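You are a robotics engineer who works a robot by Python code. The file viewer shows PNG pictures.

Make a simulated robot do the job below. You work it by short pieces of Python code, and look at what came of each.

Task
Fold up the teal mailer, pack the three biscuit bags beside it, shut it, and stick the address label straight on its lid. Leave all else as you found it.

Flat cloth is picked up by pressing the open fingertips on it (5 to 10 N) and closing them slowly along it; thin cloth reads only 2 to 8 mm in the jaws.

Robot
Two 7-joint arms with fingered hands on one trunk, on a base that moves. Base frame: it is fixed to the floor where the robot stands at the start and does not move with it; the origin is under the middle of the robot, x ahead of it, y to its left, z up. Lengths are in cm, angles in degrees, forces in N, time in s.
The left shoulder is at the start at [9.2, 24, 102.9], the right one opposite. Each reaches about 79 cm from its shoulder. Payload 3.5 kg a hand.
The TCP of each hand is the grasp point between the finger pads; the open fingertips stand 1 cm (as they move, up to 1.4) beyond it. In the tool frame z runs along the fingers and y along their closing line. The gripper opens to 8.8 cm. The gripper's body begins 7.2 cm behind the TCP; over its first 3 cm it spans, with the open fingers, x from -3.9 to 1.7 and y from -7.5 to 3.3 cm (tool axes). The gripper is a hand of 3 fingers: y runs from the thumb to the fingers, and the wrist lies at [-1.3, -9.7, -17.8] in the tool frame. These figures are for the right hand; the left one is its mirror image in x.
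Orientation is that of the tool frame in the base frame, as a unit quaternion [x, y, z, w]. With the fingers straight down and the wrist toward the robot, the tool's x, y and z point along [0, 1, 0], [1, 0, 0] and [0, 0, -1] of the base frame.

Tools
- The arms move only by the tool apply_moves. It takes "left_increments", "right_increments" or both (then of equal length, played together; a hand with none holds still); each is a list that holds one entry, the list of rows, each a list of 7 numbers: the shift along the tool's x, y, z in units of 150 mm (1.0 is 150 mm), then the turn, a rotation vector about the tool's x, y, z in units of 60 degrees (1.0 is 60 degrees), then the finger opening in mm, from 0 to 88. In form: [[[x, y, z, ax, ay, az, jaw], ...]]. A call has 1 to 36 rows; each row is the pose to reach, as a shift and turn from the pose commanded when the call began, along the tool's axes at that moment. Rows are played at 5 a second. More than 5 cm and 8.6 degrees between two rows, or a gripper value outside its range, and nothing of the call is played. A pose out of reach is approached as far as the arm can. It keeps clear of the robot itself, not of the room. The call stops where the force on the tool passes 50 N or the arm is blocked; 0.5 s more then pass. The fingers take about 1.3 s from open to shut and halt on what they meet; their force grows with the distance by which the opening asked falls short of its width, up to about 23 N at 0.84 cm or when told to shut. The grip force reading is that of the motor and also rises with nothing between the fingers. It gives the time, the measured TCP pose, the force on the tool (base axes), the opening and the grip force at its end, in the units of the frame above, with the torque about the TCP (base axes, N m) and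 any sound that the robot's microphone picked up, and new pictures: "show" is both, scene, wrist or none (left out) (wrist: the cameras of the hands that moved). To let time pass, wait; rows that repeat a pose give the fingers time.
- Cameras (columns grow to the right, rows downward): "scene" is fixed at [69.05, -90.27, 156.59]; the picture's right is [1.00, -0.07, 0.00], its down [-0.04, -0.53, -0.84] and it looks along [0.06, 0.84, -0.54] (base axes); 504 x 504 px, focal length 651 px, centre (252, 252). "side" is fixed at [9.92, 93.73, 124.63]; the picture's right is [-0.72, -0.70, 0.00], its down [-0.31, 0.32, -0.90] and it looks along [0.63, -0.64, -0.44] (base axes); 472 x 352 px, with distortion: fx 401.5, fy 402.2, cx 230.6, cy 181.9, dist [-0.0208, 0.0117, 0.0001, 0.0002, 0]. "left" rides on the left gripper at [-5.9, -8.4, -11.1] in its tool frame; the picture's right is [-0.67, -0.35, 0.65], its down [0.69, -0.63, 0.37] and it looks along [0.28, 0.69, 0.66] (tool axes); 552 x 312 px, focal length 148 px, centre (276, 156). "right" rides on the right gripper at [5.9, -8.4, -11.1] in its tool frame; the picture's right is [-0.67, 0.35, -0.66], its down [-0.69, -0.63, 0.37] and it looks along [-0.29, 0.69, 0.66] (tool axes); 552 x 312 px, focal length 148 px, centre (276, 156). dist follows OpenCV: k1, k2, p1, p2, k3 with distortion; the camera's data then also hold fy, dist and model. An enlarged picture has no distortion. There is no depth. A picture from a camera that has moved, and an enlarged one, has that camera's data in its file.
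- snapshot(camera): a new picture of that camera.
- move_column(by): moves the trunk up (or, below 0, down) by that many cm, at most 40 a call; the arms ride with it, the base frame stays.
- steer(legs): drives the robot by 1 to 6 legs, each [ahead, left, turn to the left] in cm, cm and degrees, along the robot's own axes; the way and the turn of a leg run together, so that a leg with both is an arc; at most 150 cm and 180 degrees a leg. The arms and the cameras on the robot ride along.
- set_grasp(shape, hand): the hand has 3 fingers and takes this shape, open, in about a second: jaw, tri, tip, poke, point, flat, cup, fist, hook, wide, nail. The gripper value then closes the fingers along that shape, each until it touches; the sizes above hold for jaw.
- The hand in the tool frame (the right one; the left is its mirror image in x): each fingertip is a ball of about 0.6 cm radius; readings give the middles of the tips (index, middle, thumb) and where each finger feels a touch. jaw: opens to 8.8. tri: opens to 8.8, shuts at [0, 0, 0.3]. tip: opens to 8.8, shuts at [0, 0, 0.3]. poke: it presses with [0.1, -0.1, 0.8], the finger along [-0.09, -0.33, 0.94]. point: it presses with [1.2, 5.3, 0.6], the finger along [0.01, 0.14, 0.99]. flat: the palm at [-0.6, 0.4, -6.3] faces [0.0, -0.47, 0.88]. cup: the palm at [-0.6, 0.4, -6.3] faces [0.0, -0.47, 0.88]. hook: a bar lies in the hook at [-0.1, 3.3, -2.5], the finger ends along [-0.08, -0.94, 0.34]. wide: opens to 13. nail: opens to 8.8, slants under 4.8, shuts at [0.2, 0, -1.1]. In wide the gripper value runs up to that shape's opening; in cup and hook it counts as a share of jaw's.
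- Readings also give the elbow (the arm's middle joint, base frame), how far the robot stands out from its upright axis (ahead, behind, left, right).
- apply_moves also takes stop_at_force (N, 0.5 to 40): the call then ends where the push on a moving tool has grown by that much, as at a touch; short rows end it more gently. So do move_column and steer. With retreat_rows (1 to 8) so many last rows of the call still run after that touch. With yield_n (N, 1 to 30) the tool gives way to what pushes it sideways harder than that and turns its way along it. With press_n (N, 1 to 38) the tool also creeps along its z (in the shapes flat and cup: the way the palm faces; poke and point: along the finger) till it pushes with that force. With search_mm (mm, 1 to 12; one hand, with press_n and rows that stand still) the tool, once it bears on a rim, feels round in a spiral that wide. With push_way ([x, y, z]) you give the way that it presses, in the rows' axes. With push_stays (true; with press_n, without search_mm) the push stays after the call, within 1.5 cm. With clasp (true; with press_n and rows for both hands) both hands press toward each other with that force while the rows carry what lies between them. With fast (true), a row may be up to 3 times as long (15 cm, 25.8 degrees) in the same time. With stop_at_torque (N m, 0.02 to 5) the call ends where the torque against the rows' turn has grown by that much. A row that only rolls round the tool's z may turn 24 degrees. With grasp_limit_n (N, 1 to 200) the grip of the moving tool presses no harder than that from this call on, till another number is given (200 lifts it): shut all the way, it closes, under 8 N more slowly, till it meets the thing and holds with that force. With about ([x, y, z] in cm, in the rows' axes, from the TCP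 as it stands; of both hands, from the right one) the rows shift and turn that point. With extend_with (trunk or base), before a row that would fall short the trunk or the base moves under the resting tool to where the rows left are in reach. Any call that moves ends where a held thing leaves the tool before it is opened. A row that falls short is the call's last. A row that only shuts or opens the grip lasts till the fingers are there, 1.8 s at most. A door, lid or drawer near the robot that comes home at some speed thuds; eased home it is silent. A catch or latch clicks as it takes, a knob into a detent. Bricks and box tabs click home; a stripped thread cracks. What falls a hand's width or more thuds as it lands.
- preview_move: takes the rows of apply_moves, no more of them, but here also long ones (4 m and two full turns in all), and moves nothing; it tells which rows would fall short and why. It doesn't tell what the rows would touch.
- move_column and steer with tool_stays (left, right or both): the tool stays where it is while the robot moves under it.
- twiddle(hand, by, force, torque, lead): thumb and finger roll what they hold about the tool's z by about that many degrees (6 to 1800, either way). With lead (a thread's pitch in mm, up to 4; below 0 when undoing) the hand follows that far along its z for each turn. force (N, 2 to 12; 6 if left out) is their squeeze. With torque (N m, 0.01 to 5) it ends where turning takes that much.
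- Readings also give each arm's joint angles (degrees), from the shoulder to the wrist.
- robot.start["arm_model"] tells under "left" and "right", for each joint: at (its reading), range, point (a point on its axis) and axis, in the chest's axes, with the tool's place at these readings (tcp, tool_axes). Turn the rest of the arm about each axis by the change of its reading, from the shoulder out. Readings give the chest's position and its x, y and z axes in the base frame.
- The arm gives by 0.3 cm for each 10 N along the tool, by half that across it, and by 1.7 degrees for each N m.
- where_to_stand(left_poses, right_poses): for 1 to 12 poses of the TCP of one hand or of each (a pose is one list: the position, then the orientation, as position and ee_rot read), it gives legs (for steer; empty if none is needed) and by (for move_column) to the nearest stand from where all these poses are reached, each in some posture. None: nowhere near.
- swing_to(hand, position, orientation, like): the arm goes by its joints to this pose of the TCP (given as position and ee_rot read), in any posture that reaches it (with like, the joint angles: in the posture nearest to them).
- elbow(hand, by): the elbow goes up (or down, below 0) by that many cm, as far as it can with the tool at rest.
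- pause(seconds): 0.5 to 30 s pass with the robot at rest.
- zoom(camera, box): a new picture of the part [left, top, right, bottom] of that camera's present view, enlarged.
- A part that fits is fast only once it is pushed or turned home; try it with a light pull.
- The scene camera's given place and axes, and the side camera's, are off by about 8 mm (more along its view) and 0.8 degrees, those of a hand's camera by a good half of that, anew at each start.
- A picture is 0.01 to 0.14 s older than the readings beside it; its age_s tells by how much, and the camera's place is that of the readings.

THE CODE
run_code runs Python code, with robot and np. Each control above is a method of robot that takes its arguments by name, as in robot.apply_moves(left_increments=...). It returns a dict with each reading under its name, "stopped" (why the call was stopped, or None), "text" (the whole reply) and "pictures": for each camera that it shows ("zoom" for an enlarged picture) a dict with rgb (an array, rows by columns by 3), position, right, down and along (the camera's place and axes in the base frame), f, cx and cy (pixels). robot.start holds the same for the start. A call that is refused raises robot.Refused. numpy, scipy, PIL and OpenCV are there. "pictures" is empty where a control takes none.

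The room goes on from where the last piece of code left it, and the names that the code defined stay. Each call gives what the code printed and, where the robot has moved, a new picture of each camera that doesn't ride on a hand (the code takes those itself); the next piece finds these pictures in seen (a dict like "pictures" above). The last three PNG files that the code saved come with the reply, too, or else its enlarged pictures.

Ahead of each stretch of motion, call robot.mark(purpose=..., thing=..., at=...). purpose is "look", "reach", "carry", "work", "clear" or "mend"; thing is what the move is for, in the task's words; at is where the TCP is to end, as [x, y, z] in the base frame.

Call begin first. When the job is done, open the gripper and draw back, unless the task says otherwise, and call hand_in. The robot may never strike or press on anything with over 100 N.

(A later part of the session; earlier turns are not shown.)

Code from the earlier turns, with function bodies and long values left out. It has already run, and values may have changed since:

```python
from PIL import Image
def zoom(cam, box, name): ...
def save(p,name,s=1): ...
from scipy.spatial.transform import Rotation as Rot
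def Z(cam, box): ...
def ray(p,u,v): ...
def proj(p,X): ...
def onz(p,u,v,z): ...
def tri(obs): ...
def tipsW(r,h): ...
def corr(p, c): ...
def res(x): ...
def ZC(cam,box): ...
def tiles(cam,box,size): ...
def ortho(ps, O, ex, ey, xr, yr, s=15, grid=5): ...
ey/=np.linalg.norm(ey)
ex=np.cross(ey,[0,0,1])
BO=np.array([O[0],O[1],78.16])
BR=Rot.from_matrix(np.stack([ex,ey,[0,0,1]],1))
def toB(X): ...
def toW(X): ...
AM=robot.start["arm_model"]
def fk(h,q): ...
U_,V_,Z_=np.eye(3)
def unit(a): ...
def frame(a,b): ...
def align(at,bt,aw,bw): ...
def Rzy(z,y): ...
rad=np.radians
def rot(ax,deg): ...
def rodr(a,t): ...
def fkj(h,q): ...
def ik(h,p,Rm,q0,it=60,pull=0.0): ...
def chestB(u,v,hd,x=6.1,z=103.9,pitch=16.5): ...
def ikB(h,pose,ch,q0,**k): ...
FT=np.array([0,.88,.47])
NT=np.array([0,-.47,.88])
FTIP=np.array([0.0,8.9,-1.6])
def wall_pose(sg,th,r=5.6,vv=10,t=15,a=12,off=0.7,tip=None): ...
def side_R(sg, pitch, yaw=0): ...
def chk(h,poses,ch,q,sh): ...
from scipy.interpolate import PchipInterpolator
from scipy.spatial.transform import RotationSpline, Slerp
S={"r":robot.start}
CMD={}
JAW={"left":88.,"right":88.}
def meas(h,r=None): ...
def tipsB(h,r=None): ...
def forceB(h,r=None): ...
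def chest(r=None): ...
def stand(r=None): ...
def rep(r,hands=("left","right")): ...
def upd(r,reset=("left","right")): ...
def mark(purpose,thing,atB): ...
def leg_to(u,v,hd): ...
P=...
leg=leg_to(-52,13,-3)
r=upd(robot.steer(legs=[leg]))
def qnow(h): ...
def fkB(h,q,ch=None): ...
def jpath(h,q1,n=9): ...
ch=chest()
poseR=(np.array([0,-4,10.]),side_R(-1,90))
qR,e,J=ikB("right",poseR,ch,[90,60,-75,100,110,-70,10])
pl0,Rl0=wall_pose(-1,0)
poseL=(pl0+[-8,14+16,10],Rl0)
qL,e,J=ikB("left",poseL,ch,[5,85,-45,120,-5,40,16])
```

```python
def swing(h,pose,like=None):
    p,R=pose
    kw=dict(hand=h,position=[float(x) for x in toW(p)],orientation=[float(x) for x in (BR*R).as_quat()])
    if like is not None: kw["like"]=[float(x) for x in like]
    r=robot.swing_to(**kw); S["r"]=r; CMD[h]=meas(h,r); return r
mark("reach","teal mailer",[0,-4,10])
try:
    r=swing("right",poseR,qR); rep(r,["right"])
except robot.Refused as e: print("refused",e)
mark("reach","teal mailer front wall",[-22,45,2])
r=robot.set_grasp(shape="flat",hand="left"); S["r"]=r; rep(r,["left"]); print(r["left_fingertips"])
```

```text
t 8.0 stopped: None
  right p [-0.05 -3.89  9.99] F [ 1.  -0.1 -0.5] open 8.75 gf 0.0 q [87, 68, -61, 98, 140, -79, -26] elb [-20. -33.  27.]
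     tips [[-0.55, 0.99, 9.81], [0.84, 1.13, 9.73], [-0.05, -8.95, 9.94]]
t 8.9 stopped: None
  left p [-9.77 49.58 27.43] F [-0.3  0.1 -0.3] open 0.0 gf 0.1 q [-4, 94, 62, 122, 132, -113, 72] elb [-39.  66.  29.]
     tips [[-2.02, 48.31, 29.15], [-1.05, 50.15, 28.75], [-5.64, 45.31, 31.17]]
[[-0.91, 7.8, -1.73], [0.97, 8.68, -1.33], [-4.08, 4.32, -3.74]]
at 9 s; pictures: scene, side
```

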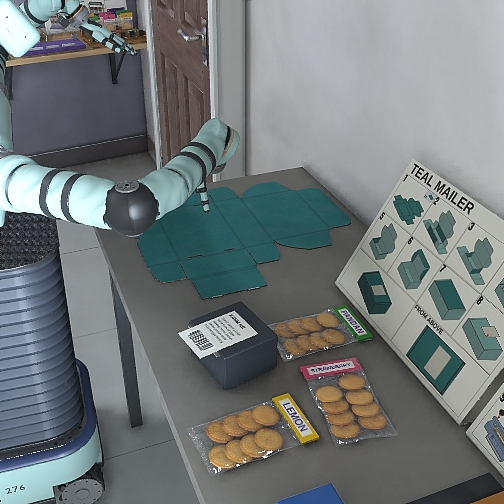

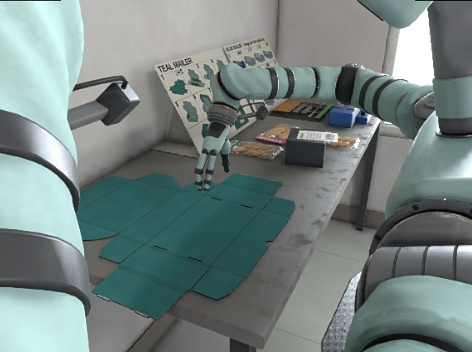

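```python
def lerp_pose(a,b,s):
    return (a[0]+(b[0]-a[0])*s, a[1]*Rot.from_rotvec((a[1].inv()*b[1]).as_rotvec()*s))
def dense(h,wps,pivot=None,n=24,smooth=True):
    # wps: list of (p,R[,jaw]); starts from the commanded pose; pivot = tool point that follows the curve
    pv=np.zeros(3) if pivot is None else np.asarray(pivot,float)
    W=[(CMD[h][0],CMD[h][1],JAW[h])]
    for w in wps: W.append((np.asarray(w[0],float),w[1],w[2] if len(w)>2 else W[-1][2]))
    X=np.array([w[0]+w[1].apply(pv) for w in W])
    d=[max(np.linalg.norm(X[i+1]-X[i]),np.degrees((W[i][1].inv()*W[i+1][1]).magnitude())/4,abs(W[i+1][2]-W[i][2])/30,1e-2) for i in range(len(W)-1)]
    t=np.r_[0,np.cumsum(d)]; ts=np.concatenate([np.linspace(t[i],t[i+1],n,endpoint=False) for i in range(len(d))]+[[t[-1]]])
    if smooth and len(W)>2: Xs=PchipInterpolator(t,X)(ts)
    else: Xs=np.stack([np.interp(ts,t,X[:,k]) for k in range(3)],1)
    Rs=Slerp(t,Rot.concatenate([w[1] for w in W]))(np.clip(ts,0,t[-1]))
    js=np.interp(ts,t,[w[2] for w in W])
    return Xs-Rs.apply(pv),Rs,js
def measure(D,v,w):
    P,Rs,js=D
    return np.r_[0,np.cumsum(np.maximum.reduce([np.linalg.norm(np.diff(P,axis=0),axis=1)/v,np.degrees((Rs[:-1].inv()*Rs[1:]).magnitude())/w,np.abs(np.diff(js))/13,np.full(len(P)-1,1e-6)]))]
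def sample(D,v=3.0,w=8.0,N=None,ease=True):
    P,Rs,js=D; m=measure(D,v,w)
    if N is None: N=int(np.ceil(m[-1]+(1.0 if ease and m[-1]>2 else 0)-1e-6))
    N=max(N,1); st=np.ones(N)
    if ease and N>=4 and N>=m[-1]+1-1e-6: st[0]=st[-1]=0.5
    s=np.cumsum(st)/st.sum()*m[-1]; s[-1]=m[-1]
    Ps=np.stack([np.interp(s,m,P[:,k]) for k in range(3)],1); Rr=Slerp(m,Rs)(np.clip(s,0,m[-1])); jj=np.interp(s,m,js)
    return [(Ps[i],Rr[i],float(jj[i])) for i in range(N)]
def path(h,wps,v=3.0,w=8.0,pivot=None,N=None,smooth=True,ease=True): return sample(dense(h,wps,pivot,smooth=smooth),v,w,N,ease)
def rows(h,L):
    p0,R0=CMD[h]
    return [[float(x) for x in np.r_[R0.inv().apply(p-p0)/15,np.degrees((R0.inv()*R).as_rotvec())/60,j]] for p,R,j in L]
def prev(left=None,right=None):
    kw={}
    for h,L in (("left",left),("right",right)):
        if L: kw[h+"_increments"]=[rows(h,L[:36] if len(L)<=36 else [L[int(round(i))] for i in np.linspace(0,len(L)-1,36)])]
    print(robot.preview_move(**kw)["text"])
def play(left=None,right=None,quiet=False,**kw):
    Ls={h:list(L) for h,L in (("left",left),("right",right)) if L}
    N=max(len(L) for L in Ls.values())
    for L in Ls.values(): L+= [L[-1]]*(N-len(L))
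    nch=int(np.ceil(N/36)); cuts=[int(round(N*i/nch)) for i in range(nch+1)]
    for a,b in zip(cuts[:-1],cuts[1:]):
        r=robot.apply_moves(**{h+"_increments":[rows(h,L[a:b])] for h,L in Ls.items()},**kw); S["r"]=r
        bad=False
        for h,L in Ls.items():
            p,R,j=L[b-1]; pm,Rm=meas(h,r); dp=np.linalg.norm(pm-p); da=np.degrees((R.inv()*Rm).magnitude())
            JAW[h]=j
            if r["stopped"] or "press_n" in kw or "yield_n" in kw or dp>0.8 or da>3:
                CMD[h]=(pm,Rm)
                if not r["stopped"] and "press_n" not in kw and "yield_n" not in kw: bad=True; print("OFF",h,round(dp,2),round(da,1))
            else: CMD[h]=(p,R)
        if r["stopped"] or bad: break
    if not quiet: rep(r,list(Ls))
    return r
Rh=side_R(-1,89)
mark("reach","teal mailer",[0,-4,1.1])
r=play(right=path("right",[([0,-4,2.4],Rh)],v=2.5),quiet=True)
r=play(right=path("right",[([0,-4,0.2],Rh)],v=0.3,ease=False),stop_at_force=3)
```

```text
t 12.3 stopped: stopped in row 7 (right hand): the force on the tool changed by as much as was asked; the commanded pose now lies on the row's line, as far along as the tool got
  right p [ 0.06 -4.05  1.  ] F [ 0.2 -0.1  0.5] open 8.75 gf 0.0 q [76, 64, -61, 96, 131, -71, -34] elb [-21. -33.  21.]
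     tips [[-0.41, 0.84, 0.89], [0.99, 0.97, 0.81], [0.02, -9.11, 0.88]]
  > right_touch: [-, [-0.82, 5.28, 0.96], -]
  > right joints allow a turn about the tool's z of: [140.0, -70.0]
  > stopped in row 7 (right hand): the force on the tool changed by as much as was asked; the commanded pose now lies on the row's line, as far along as the tool got
at 12 s; pictures: scene, side
```

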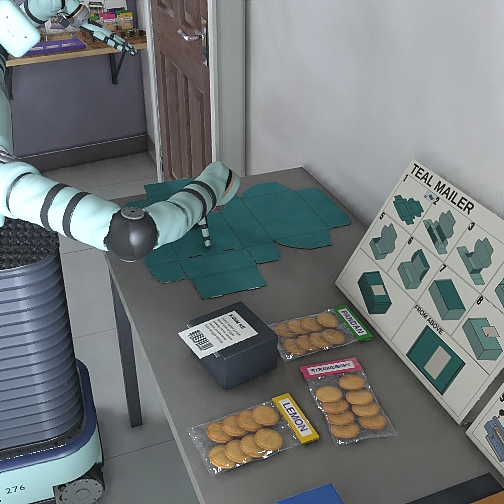

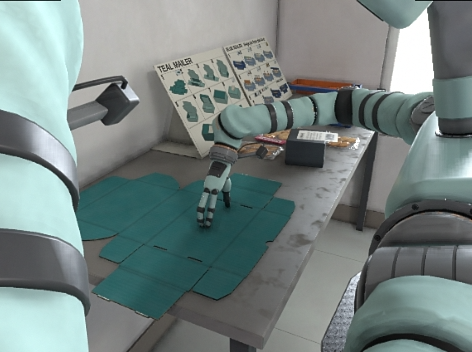

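```python
BO[2]=78.02
for h in CMD: CMD[h]=meas(h)
p0=CMD["right"][0].copy()
L=path("right",[(p0+[-10,14,0],Rh)],v=1.3)
L=[(p0,CMD["right"][1],88.)]*3+L
mark("carry","teal mailer",p0+[-10,14,0])
r=play(right=L,press_n=6,push_stays=True)
def top(cams=("scene","side"),z=0.3,xr=(-30,35),yr=(-20,48),s=14,name="a.png",boxes=None):
    ims=[]
    for c in cams:
        T=tiles(c,{"scene":[60,130,360,330],"side":[0,150,330,352]}[c],{"scene":110,"side":120}[c])
        ims.append(ortho(T,BO+[0,0,z],ex,ey,xr,yr,s=s))
    Image.fromarray(np.hstack(ims)).save(name)
top(s=11)
```

```text
t 16.4 stopped: None
  right p [-9.97  9.83  1.13] F [ 1.5 -1.3  4.9] open 8.79 gf 0.1 q [81, 53, -69, 118, 102, -59, 2] elb [-17. -28.  20.]
     tips [[-10.44, 14.71, 1.04], [-9.01, 14.9, 0.96], [-10.0, 4.77, 0.98]]
  > right_still pressing with: 6
  > right_touch: [-, [-1.03, 5.41, 0.92], [0.0, -5.16, 0.7]]
  > right joints allow a turn about the tool's z of: [100.0, -250.0]
at 16 s; pictures: scene, side, a.png
```

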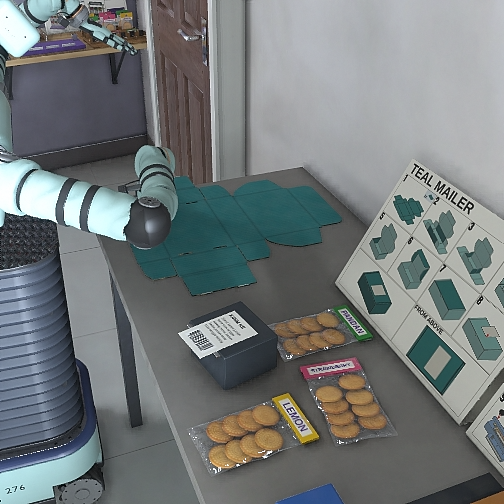

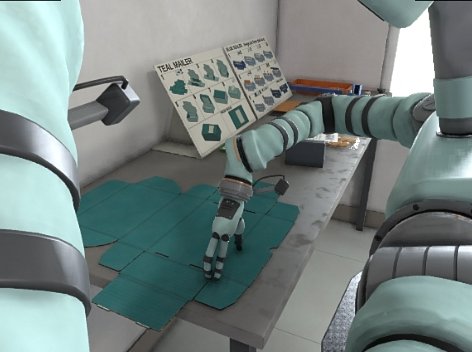

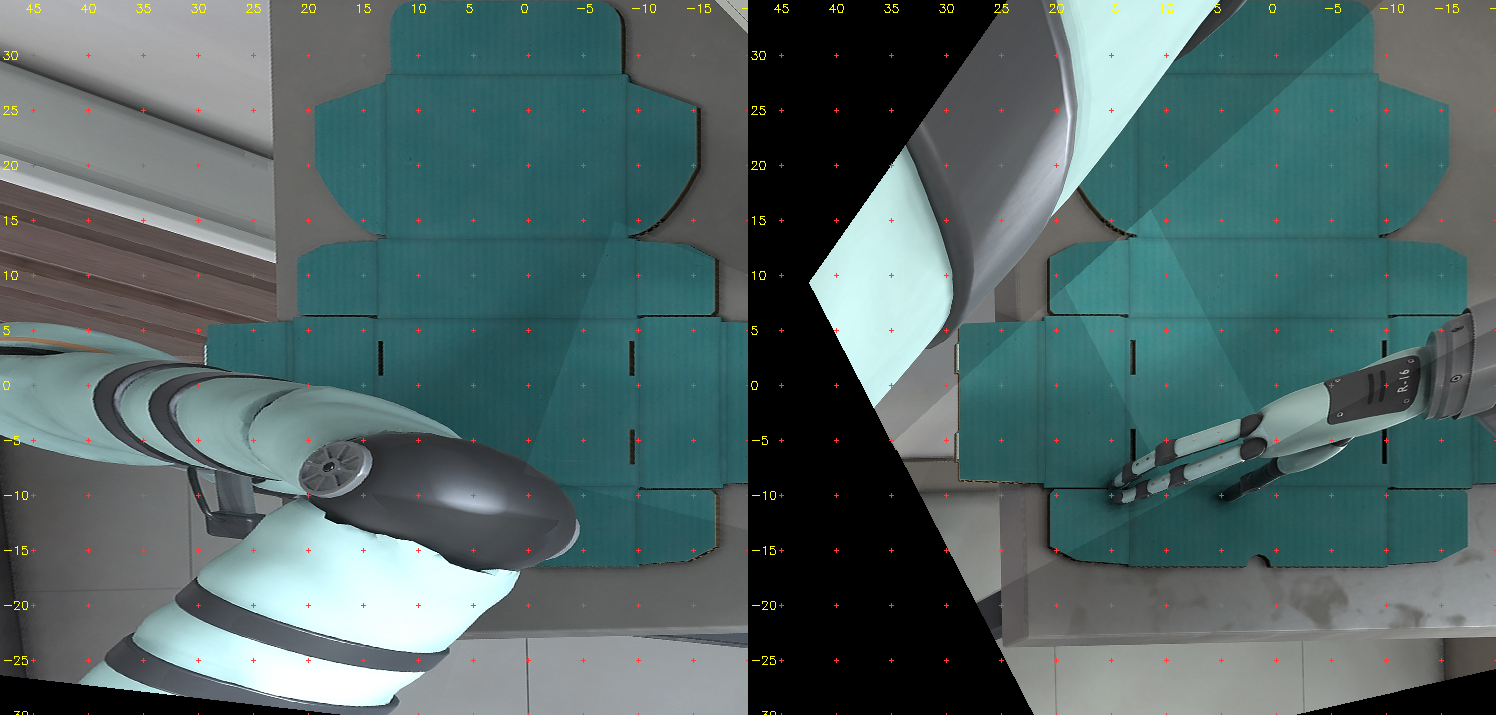

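```python
CMD["right"]=meas("right")
mark("mend","teal mailer",[-2,-7.2,3.5])
r=play(right=path("right",[(CMD["right"][0]+[0.6,-1,2.5],Rh),([-2,-7.2,4.5],side_R(-1,66,0))],v=3),quiet=True)
r=robot.set_grasp(shape="poke",hand="right"); S["r"]=r; rep(r,["right"]); print(r["right_fingertips"], r["right_opening"])
save(ZC("side",[200,120,320,230]),"a.png",2)
```

```text
t 19.9 stopped: None
  right p [-1.8  -7.09  4.28] F [-1.   0.1  0.6] open 0.0 gf 0.1 q [58, 68, -42, 95, 153, -73, -54] elb [-26. -36.  18.]
     tips [[-1.94, -6.49, 4.12], [-1.09, -8.8, 7.49], [-2.79, -8.13, 7.15]]
[[0.14, 0.49, 0.39], [-0.69, -0.28, -3.63], [1.01, 0.21, -3.04]] 0.0
at 20 s; pictures: scene, side, a.png
```

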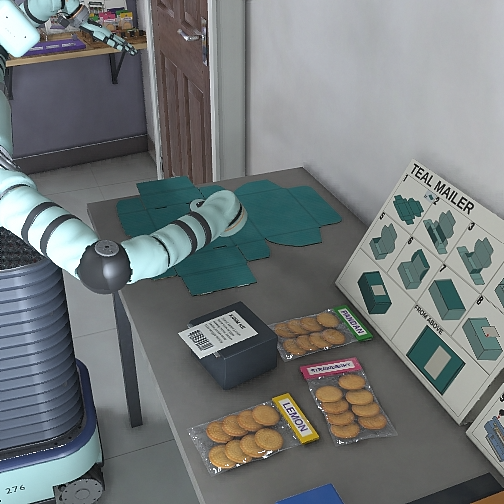

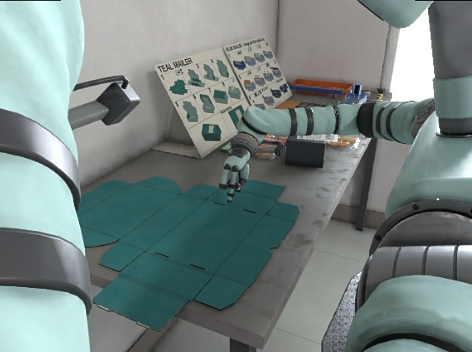

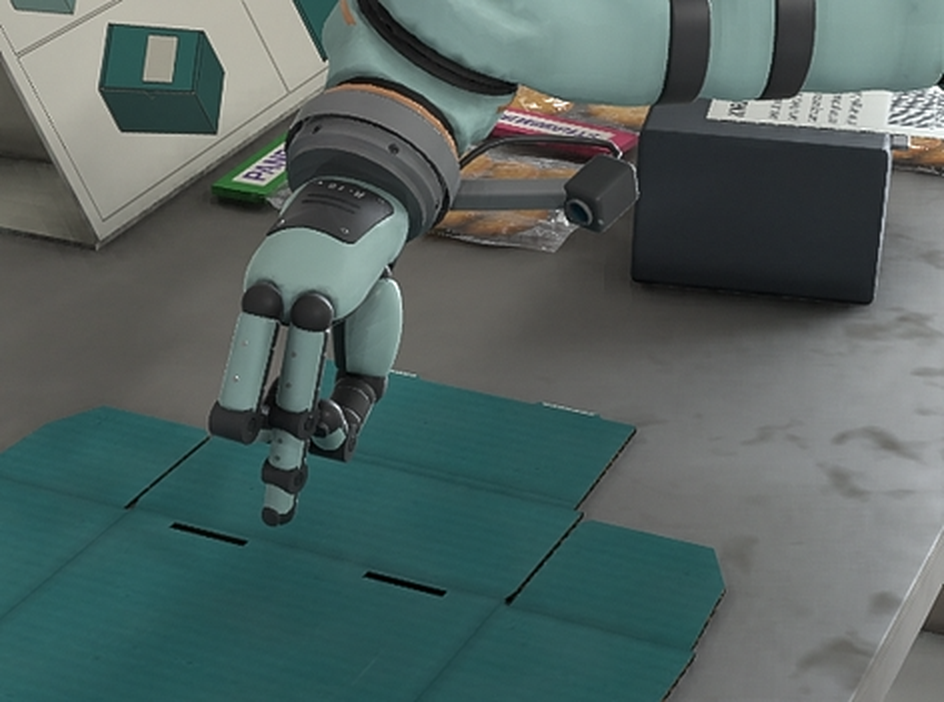

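```python
def around(cam,XB,half):
    p=robot.snapshot(camera=cam)["pictures"][cam]; uv=proj(p,toW(XB)); H,W=p["rgb"].shape[:2]
    hh=half*H/W
    x0=np.clip(uv[0]-half,0,W-2*half); y0=np.clip(uv[1]-hh,0,H-2*hh)
    return ZC(cam,[x0,y0,x0+2*half,y0+2*hh])
a=around("right",tipsB("right")[0]+[0,0,1.5],60); save(a,"a.png",2)
b=around("side",tipsB("right")[0]+[0,0,1.5],39); save(b,"b.png",2)
T=tipsB("right"); print(proj(a,toW(T))*2, proj(b,toW(T))*2)
p,R=meas("right"); print(proj(a,toW(p+R.apply([0.1,-0.1,0.8])))*2, proj(a,toW(T[0]-[0,0,.6]))*2)
```

```text
[[438.03325298 438.47075593]
 [752.74439992 464.93060193]
 [599.54731173 318.4402249 ]] [[505.78114791 456.51007784]
 [521.91496475 234.52093637]
 [587.28500026 283.87371631]]
[396.20408521 490.58062928] [398.93873762 465.99297562]
at 20 s; pictures: a.png, b.png
```

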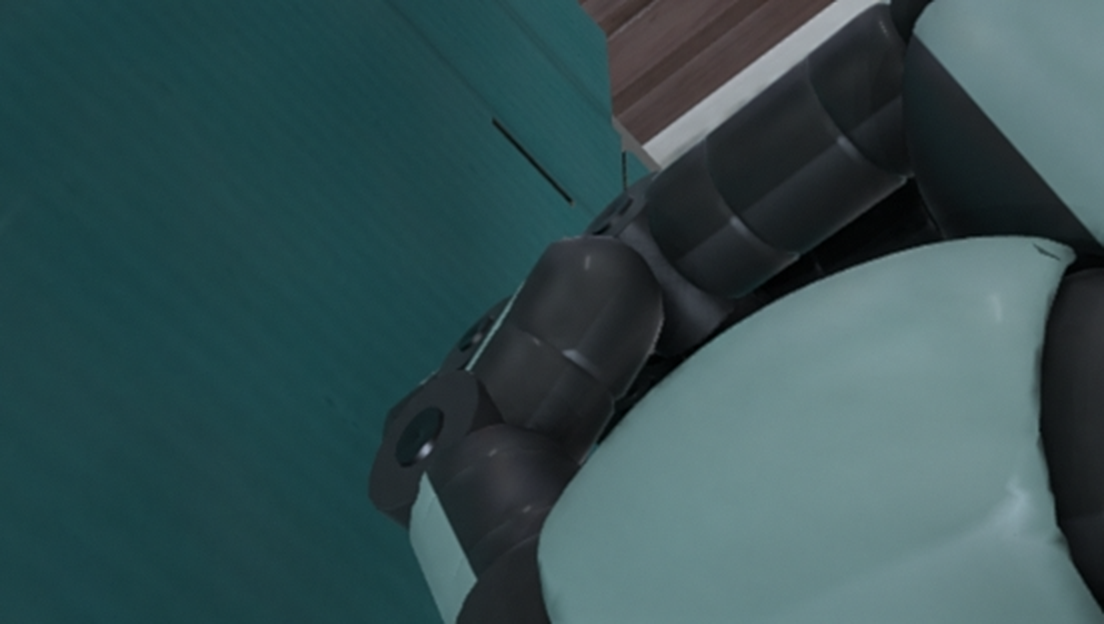

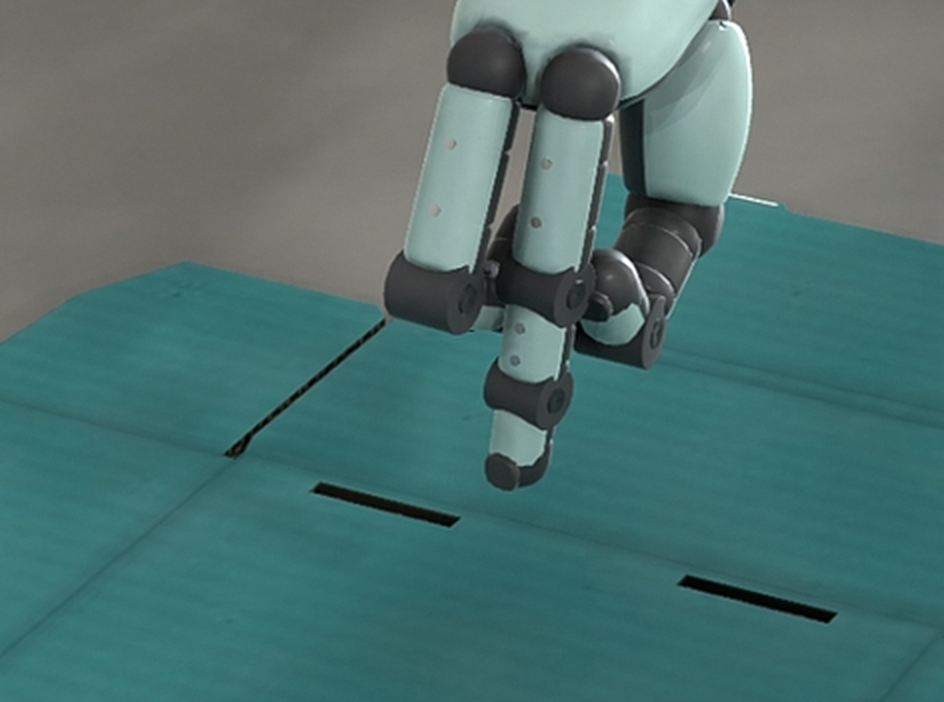

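```python
r=robot.set_grasp(shape="flat",hand="right"); S["r"]=r; ft=np.array(r["right_fingertips"]); print(ft)
JAW["right"]=0.
mid=(ft[0]+ft[1])/2; dv=unit(ft[1]-ft[0])
def flat_hold(pitch,yaw=0):
    f=np.array([0,np.cos(rad(pitch)),-np.sin(rad(pitch))]); R=align(FT,NT,f,-Z_)
    best=min(np.arange(-20,20,0.1),key=lambda a:abs((rot(f,a)*R).apply(dv)[2]))
    return rot(Z_,yaw)*rot(f,best)*R
Rh=flat_hold(22); MC=np.array([-1.5,1.8,0])
def at_tip(X,R,tip): return np.asarray(X,float)-R.apply(tip)
hp=MC+[1,-7.5,0]
pz=lambda z:at_tip(hp+[0,0,z],Rh,mid)
print(pz(0.9),(pz(0.9)+Rh.apply(ft)).round(2), "cam",(pz(0.9)+Rh.apply([5.9,-8.4,-11.1])).round(1))
q,e,J=ikB("right",(pz(.9),Rh),chest(),qnow("right")); print(q.round(0),e,J[3].round(0),J[5].round(0))
L=path("right",[(CMD["right"][0]+[0.3,-4.5,0.3],lerp_pose(CMD["right"],(pz(2),Rh),.4)[1]),(pz(1.8),Rh)],v=2.5,w=6)
print([round(float((p+R.apply(ft))[:,2].min()),1) for p,R,j in L]); prev(right=L)
```

```text
[[ 0.84  7.79 -1.57]
 [-0.91  8.62 -1.26]
 [ 3.71  4.52 -3.88]]
[  0.15931641 -13.69198588  -1.34029876] [[-1.36 -6.17  0.9 ]
 [ 0.36 -5.23  0.9 ]
 [-4.27 -9.82  2.48]] cam [ -6.5 -23.5   8. ]
[ 59.  70. -47.  90. 139. -75. -58.] 9.365435579518948e-05 [-26. -36.  19.] [ -0. -25.  15.]
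[9.1, 8.8, 8.0, 5.6, 3.1, 1.8]
every row is in reach
right fingertips at the last pose, as now bent (base frame): [[65.8, 38.6, 79.6], [67.1, 40.0, 79.6], [64.0, 34.4, 81.2]]
at 21 s; pictures: scene, side
```

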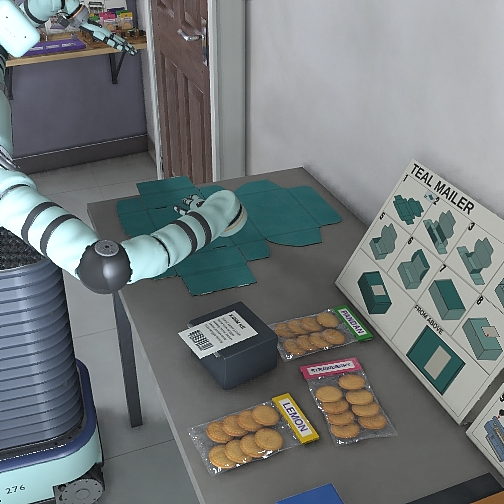

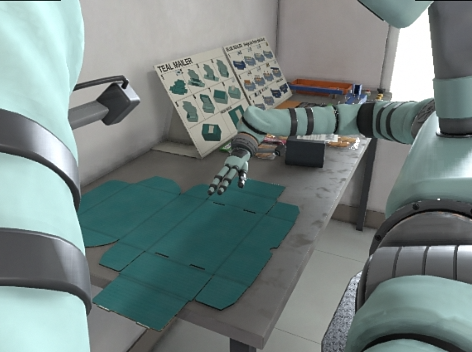

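```python
JAW["right"]=88.
L=[(p,R,88.) for p,R,j in L]
try: prev(right=L)
except robot.Refused as e:
    print("88 refused",e); JAW["right"]=0.; L=[(p,R,0.) for p,R,j in L]
mark("reach","teal mailer",pz(0.9))
r=play(right=L,quiet=True)
def down_way(h): return [float(x) for x in CMD[h][1].inv().apply([0,0,-1])]
r=play(right=path("right",[(pz(0.2),Rh)],v=0.3,ease=False),stop_at_force=2.5)
p0=CMD["right"][0].copy(); d=np.array([-8.5,12.2,0])
mark("carry","teal mailer",p0+d)
L=[(p0,CMD["right"][1],JAW["right"])]*4+path("right",[(p0+d*0.27,CMD["right"][1])],v=1.0)
r=play(right=L,press_n=6,push_stays=True,push_way=down_way("right")); print(r["right_fingertips"])
top(s=11)
```

```text
every row is in reach
right fingertips at the last pose, as now bent (base frame): [[65.8, 38.6, 79.6], [67.1, 40.0, 79.6], [64.0, 34.4, 81.2]]
t 24.4 stopped: stopped in row 6 (right hand): the force on the tool changed by as much as was asked; the commanded pose now lies on the row's line, as far along as the tool got
  right p [  0.25 -13.65  -2.1 ] F [0.4 0.3 1.8] open 0.0 gf 0.0 q [57, 69, -45, 90, 138, -76, -58] elb [-26. -36.  18.]
     tips [[-1.52, -5.85, 0.8], [0.33, -4.84, 0.59], [-3.85, -9.55, 1.91]]
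  > right_touch: [-, [-0.89, 8.9, -1.2], -]
  > right joints allow a turn about the tool's z of: [50.0, -190.0]
  > stopped in row 6 (right hand): the force on the tool changed by as much as was asked; the commanded pose now lies on the row's line, as far along as the tool got
t 26.9 stopped: None
  right p [ -1.93 -10.37  -1.99] F [ 2.2 -1.7  5.5] open 0.0 gf 0.1 q [55, 69, -45, 98, 133, -70, -54] elb [-27. -36.  18.]
     tips [[-3.67, -2.71, 0.81], [-1.72, -1.75, 0.75], [-6.03, -6.32, 2.08]]
  > right_still pressing with: 6
  > right_touch: [[0.99, 8.01, -1.64], [-0.84, 8.77, -1.17], -]
  > right joints allow a turn about the tool's z of: [40.0, -200.0]
[[0.99, 8.04, -1.98], [-0.98, 8.85, -1.57], [3.35, 4.77, -3.97]]
at 27 s; pictures: scene, side, a.png
```

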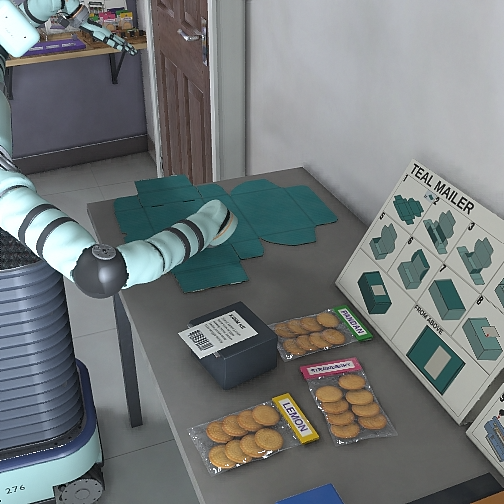

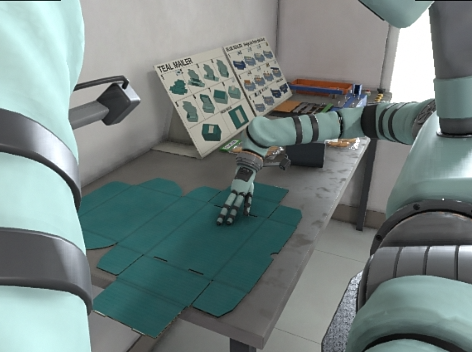

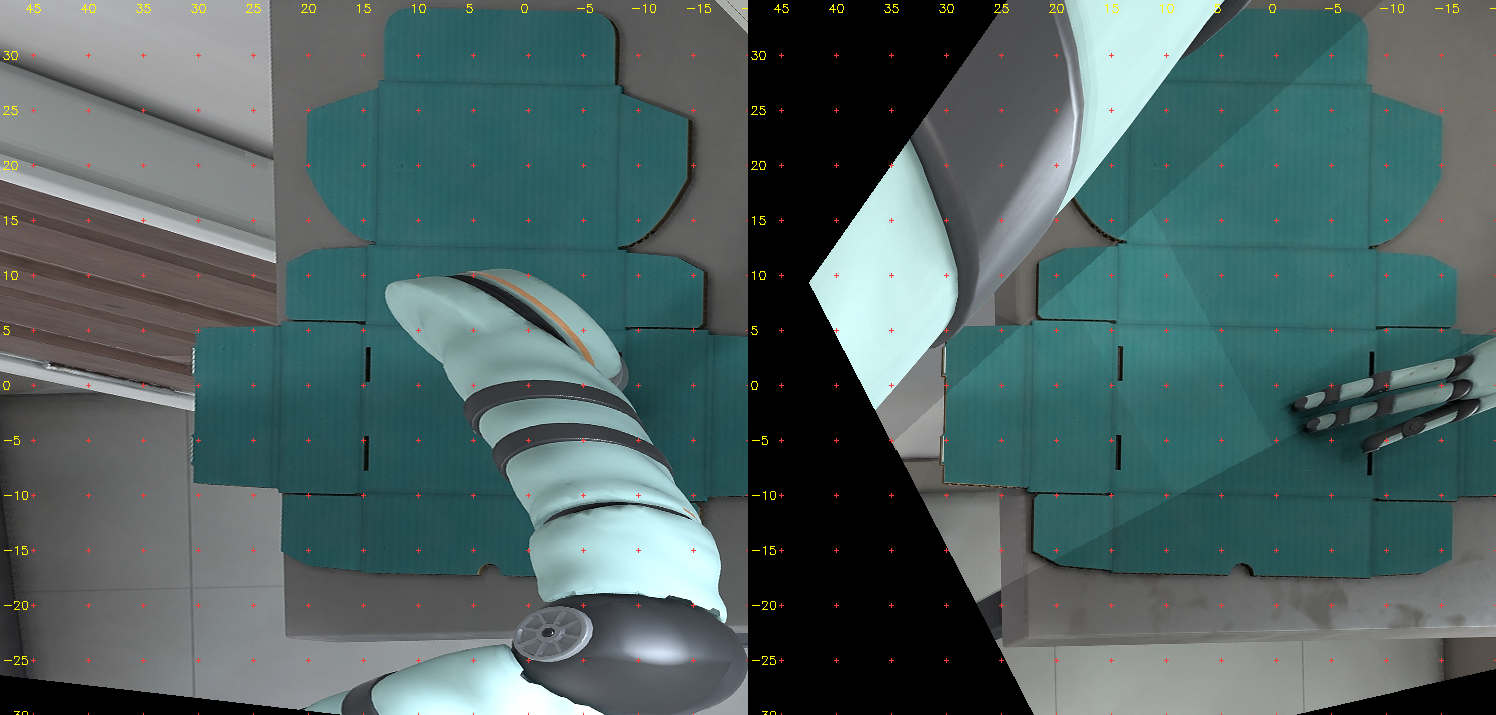

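```python
p0=meas("right")[0].copy(); Rn=CMD["right"][1]; t0=tipsB("right")[:2].mean(0)
mark("carry","teal mailer",p0+[-7.7,11,0])
L=[(p0,Rn,JAW["right"])]*4+path("right",[(p0+d*0.2,Rn)],v=0.8)
r=play(right=L,press_n=13,push_stays=True,push_way=down_way("right")); print(r["right_fingertips"], tipsB("right")[:2].mean(0)-t0)
top(s=11)
```

```text
t 29.3 stopped: None
  right p [-3.68 -7.94 -2.42] F [ 2.6 -1.7 15.3] open 0.0 gf 0.0 q [54, 69, -45, 104, 129, -65, -51] elb [-28. -36.  17.]
     tips [[-5.34, -0.31, 0.81], [-3.47, 0.85, 0.67], [-7.77, -3.95, 1.72]]
  > right_still pressing with: 13
  > right_touch: [[1.01, 8.09, -1.77], [-0.9, 9.0, -1.55], -]
  > right joints allow a turn about the tool's z of: [140.0, -210.0]
[[0.89, 8.09, -2.27], [-1.0, 9.1, -1.74], [3.35, 4.77, -3.97]] [-1.70687425  2.50209045 -0.04307204]
at 29 s; pictures: scene, side, a.png
```

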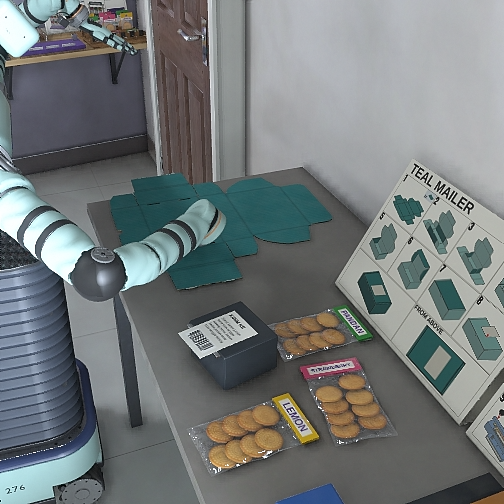

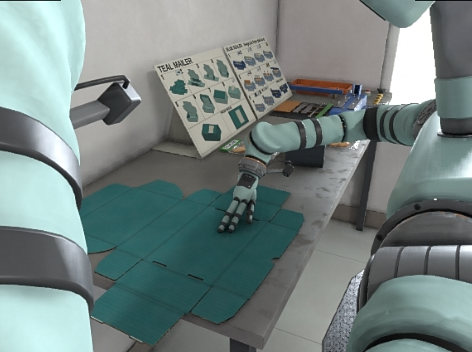

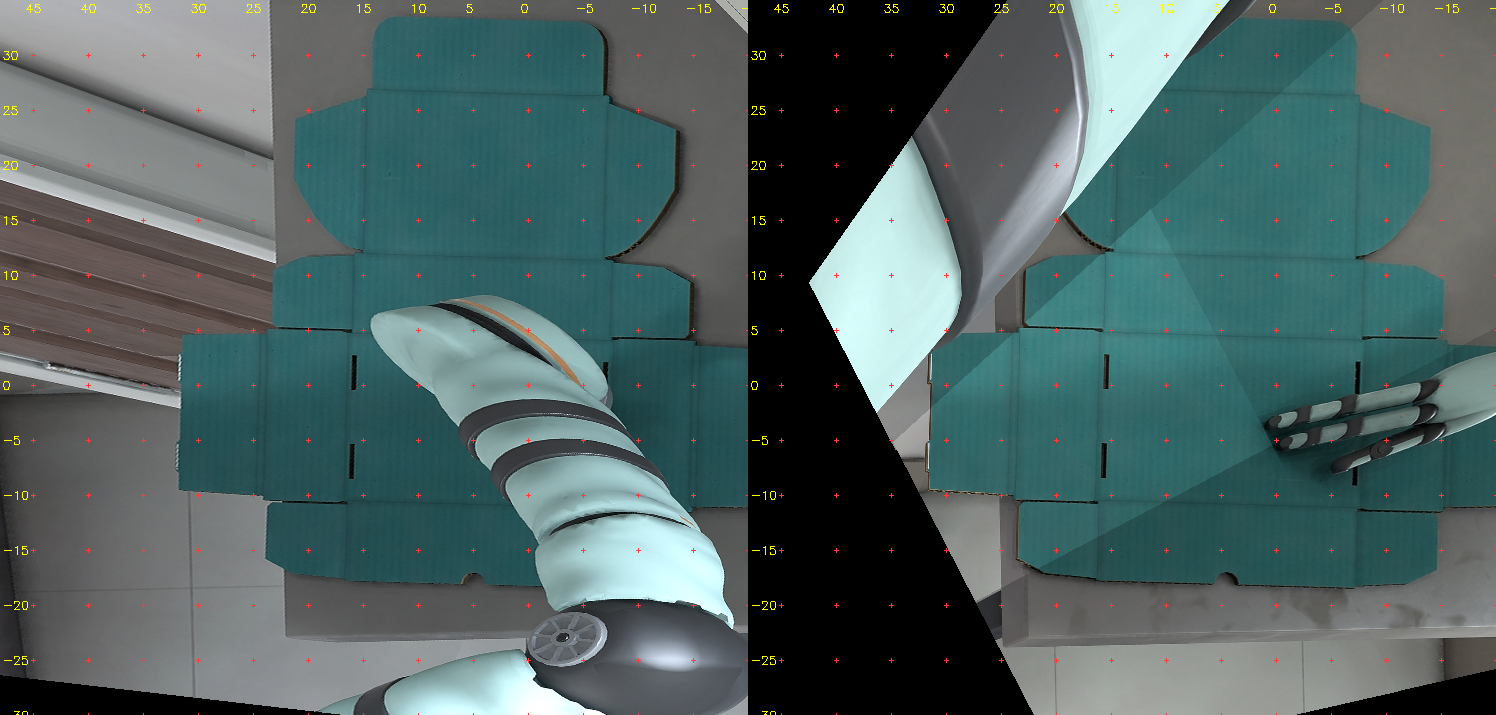

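```python
MC=np.array([-3.1,4.3,0]); MA=-1.3
def M(p): return MC+rot(Z_,MA).apply(np.asarray(p,float))
def MR(R): return rot(Z_,MA)*R
def MP(pose): return (M(pose[0]),MR(pose[1]))+tuple(pose[2:])
def toM(X): return rot(Z_,-MA).apply(np.asarray(X,float)-MC)
Rp=MR(side_R(1,10,30)); print(Rp.apply(np.eye(3)).round(2))
gp=M([1.5,24.8,0.15])-Rp.apply([0,0,0.3])
pre=gp-Rp.apply([0,0,7])+[0,0,1.5]
ch=chest()
qL,e,J=ikB("left",(pre,Rp),ch,[20,75,-45,95,-30,80,10]); print(pre.round(1),qL.round(0),e,J[3].round(0)); jpath("left",qL)
for p in (gp,gp+[-6.9,9.7,0]):
    q,e,J=ikB("left",(p,Rp),ch,qL); print(q.round(0),e,J[3].round(0),J[5].round(0))
```

```text
[[ 0.88  0.48 -0.  ]
 [ 0.08 -0.15  0.98]
 [ 0.47 -0.86 -0.17]]
[-4.5 35.4  2.9] [ 17.  65. -33.  95.   4.  74.  13.] 0.0002683072892153894 [-36.  62.  11.]
   0.0 [-10.  49.  28.] wr [-20.  51.  46.] el [-39.  66.  30.]
   0.12 [-5. 50. 26.] wr [-17.  54.  41.] el [-38.  66.  27.]
   0.25 [ 1. 51. 23.] wr [-14.  56.  36.] el [-38.  66.  25.]
   0.38 [ 6. 52. 21.] wr [-12.  58.  30.] el [-38.  66.  22.]
   0.5 [ 8. 52. 18.] wr [-10.  59.  23.] el [-38.  66.  20.]
   0.62 [ 9. 50. 14.] wr [-9. 58. 16.] el [-37.  65.  17.]
   0.75 [ 7. 46. 10.] wr [-10.  57.   9.] el [-37.  64.  15.]
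   0.88 [ 2. 40.  7.] wr [-11.  55.   3.] el [-36.  63.  13.]
   1.0 [-4. 35.  3.] wr [-13.  53.  -4.] el [-36.  62.  11.]
[ 26.  55. -38.  89.   2.  67.  14.] 0.025623714296071576 [-32.  58.   7.] [-9. 47. -6.]
[ 10.  66. -32.  91.  -1.  85.   9.] 0.007660453782881251 [-38.  63.  11.] [-16.  56.  -6.]
at 29 s; pictures: none, as the robot has not moved
```

```python
pre=gp-Rp.apply([0,0,8])
mark("reach","teal mailer side flap",gp)
r=robot.set_grasp(shape="jaw",hand="left"); S["r"]=r; JAW["left"]=88.
r=swing("left",(pre,Rp),qL); rep(r,["left"])
a=ZC("left",[180,60,420,196]); save(a,"a.png",2)
print(proj(a,toW(np.array([M([7.1,27.1,.3]),M([-7.1,27.1,.3]),gp])))*2)
```

```text
Traceback (most recent call last):
  File "code26", line 5, in <module>
    r=swing("left",(pre,Rp),qL); rep(r,["left"])
  File "code17", line 6, in swing
    r=robot.swing_to(**kw); S["r"]=r; CMD[h]=meas(h,r); return r
Refused: it found no way there; nothing moved
at 30 s; pictures: scene, side
```

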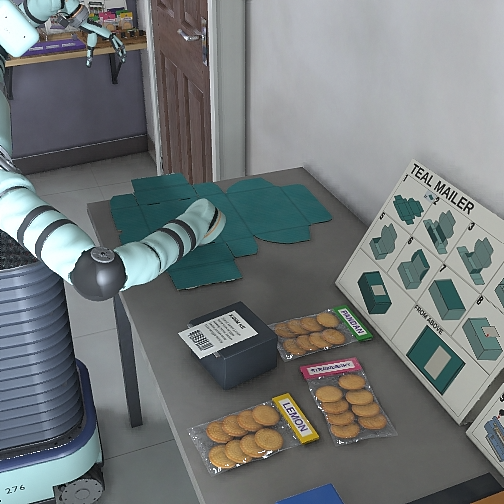

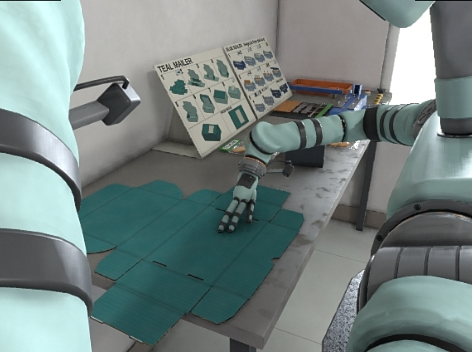

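```python
done=False
for off,pit,yw in [([-7,13,4],15,30),([-8,17,6],20,30),([-12,18,8],20,40),([-8,20,10],30,45)]:
    Rq=MR(side_R(1,pit,yw)); pq=gp+off
    q,e,J=ikB("left",(pq,Rq),chest(),[10,85,-35,100,5,70,10]); print(pq.round(1),q.round(0),round(e,2))
    try:
        r=swing("left",(pq,Rq),q); rep(r,["left"]); done=True; break
    except robot.Refused as ex_: print("refused",ex_)
if done:
    a=ZC("left",[150,40,450,210]); save(a,"a.png",2)
    print(proj(a,toW(np.array([M([7.1,27.1,.3]),M([-7.1,27.1,.3]),gp])))*2)
```

```text
[-8.2 42.3  4.2] [  8.  80. -33.  97.   7.  84.   8.] 0.01
refused it found no way there; nothing moved
[-9.2 46.3  6.2] [  2.  90. -30.  97.   9.  89.   8.] 0.03
refused it found no way there; nothing moved
[-13.2  47.3   8.2] [-24. 102. -18. 109.  24.  96. -13.] 0.0
refused it found no way there; nothing moved
[-9.2 49.3 10.2] [-23. 122. -26. 111.  40.  99. -17.] 0.0
t 34.7 stopped: None
  left p [-9.14 49.26 10.29] F [0.7 0.7 1. ] open 8.19 gf 0.1 q [-17, 123, -31, 112, 40, 99, -17] elb [-33.  63.  37.]
     tips [[-7.71, 47.01, 14.28], [-6.58, 47.9, 14.51], [-10.83, 50.97, 5.84]]
  > right_still pressing with: 13
  > right_touch: [[0.97, 8.04, -1.73], [-0.89, 8.84, -1.33], -]
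[[ 761.91763042  570.63625646]
 [1020.85516432  470.70526783]
 [ 858.11842685  519.48462131]]
at 35 s; pictures: scene, side, a.png
```

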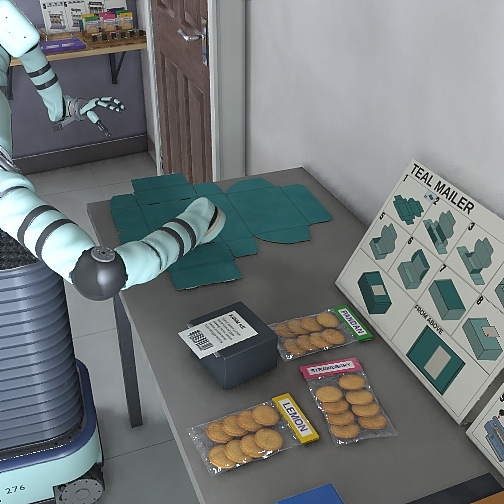

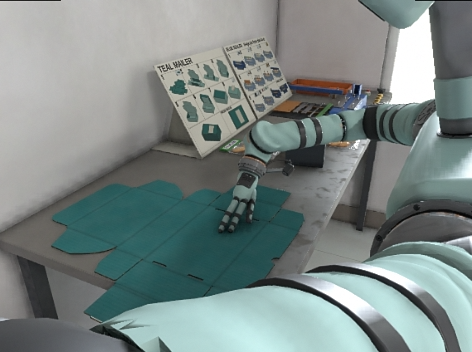

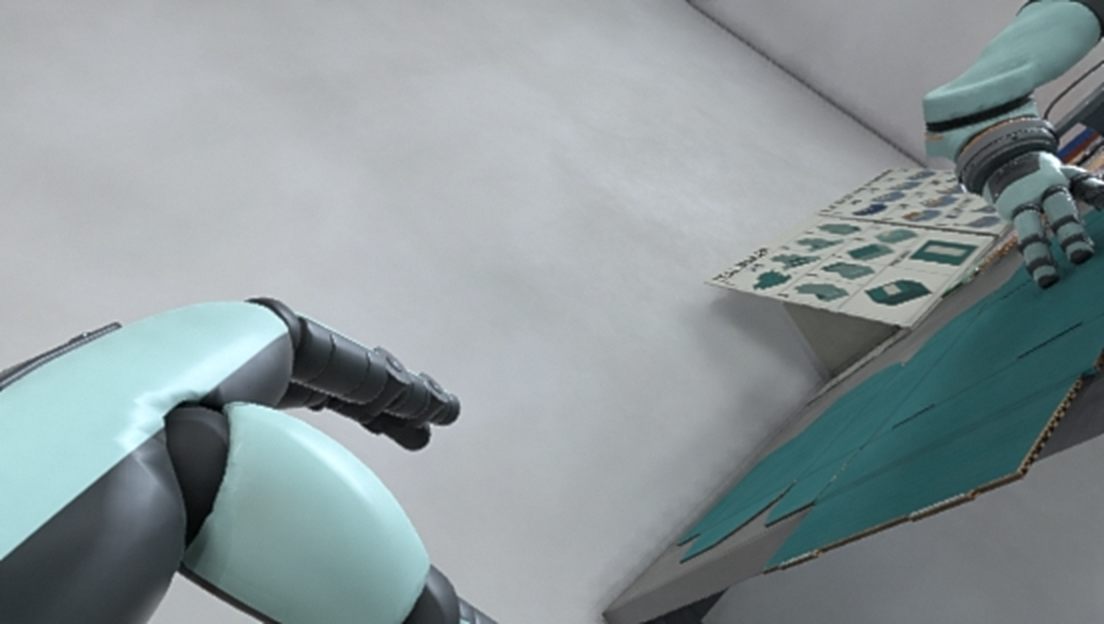

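```python
L=path("left",[(gp-Rp.apply([0,0,6.5]),Rp,50.),(gp,Rp,36.)],v=3.5,w=7)
prev(left=L)
r=play(left=L,quiet=True)
r=play(left=[(gp,Rp,0.)],grasp_limit_n=15); print(r["left_fingertips"])
```

```text
every row is in reach
left fingertips at the last pose, as now bent (base frame): [[56.0, 71.5, 82.8], [57.0, 72.4, 83.0], [55.0, 73.1, 73.2]]
t 39.6 stopped: None
  left p [-1.29 29.55  0.23] F [ 0.2 -0.3  0.6] open 0.0 gf 14.6 q [26, 56, -40, 91, 5, 67, 12] elb [-32.  59.   7.]
     tips [[-1.61, 29.02, 0.24], [-0.37, 29.83, 0.46], [-1.21, 29.45, -0.72]]
  > left_mean force: [0.19, 0.01, 0.3]
  > left_touch: [[-0.59, -0.16, 0.5], [0.89, -0.21, 0.35], [0.03, -0.6, 0.2]]
  > right_mean force: [1.92, 0.46, 13.21]
  > right_still pressing with: 13
  > right_touch: [[0.93, 7.93, -1.72], [-0.92, 8.93, -1.35], -]
  > left joints allow a turn about the tool's z of: [220.0, -60.0]
[[-0.54, 0.06, 0.31], [0.94, 0.27, 0.16], [0.03, -0.91, 0.29]]
at 40 s; pictures: scene, side
```

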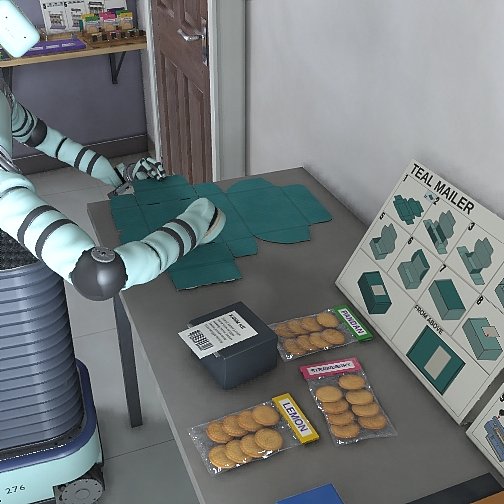

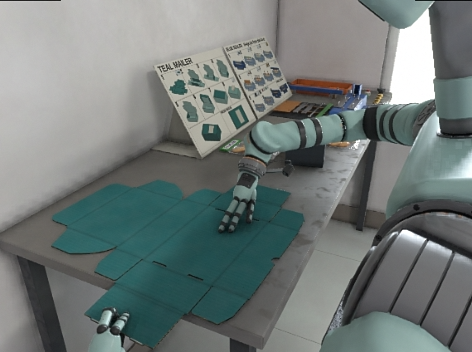

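```python
CMD["right"]=meas("right")
MC1=np.array([-10,14,0]); d=MC1-MC
ftR=np.array([[0.9,8.05,-1.75],[-0.95,8.8,-1.4]]); midR=ftR.mean(0)
tR=at_tip(MC1+[1,-7.5,2.0],Rh,midR)
pR=CMD["right"][0]
LR=[(pR+[0,0,0.7],CMD["right"][1],88.),(pR+[0,0,1.6],CMD["right"][1],88.)]
sv=CMD["right"]; CMD["right"]=LR[-1][:2]; LR+=path("right",[(tR,Rh)],N=11); CMD["right"]=sv
LL=[(gp,Rp,0.)]*2+path("left",[(gp+d+[0,0,.25],Rp,0.)],N=11)
mark("carry","teal mailer",gp+d)
r=play(left=LL,right=LR)
top(s=11)
```

```text
t 42.8 stopped: None
  left p [-8.11 39.12  0.33] F [-0.1  0.1 -0.6] open 0.0 gf 15.4 q [10, 68, -34, 93, 1, 85, 7] elb [-38.  63.  12.]
     tips [[-8.38, 38.58, 0.4], [-7.22, 39.39, 0.46], [-8.03, 39.02, -0.62]]
  right p [-8.44 -1.97 -1.14] F [-1.1 -0.7  0. ] open 8.08 gf 0.1 q [58, 68, -51, 119, 112, -61, -29] elb [-26. -36.  18.]
     tips [[-10.21, 5.77, 1.29], [-8.31, 6.81, 1.18], [-12.57, 2.28, 2.69]]
  > left_touch: [[-0.51, -0.06, 0.42], [0.99, -0.18, 0.33], [0.02, -0.53, 0.15]]
  > left joints allow a turn about the tool's z of: [190.0, -150.0]
  > right joints allow a turn about the tool's z of: [120.0, -230.0]
at 43 s; pictures: scene, side, a.png
```

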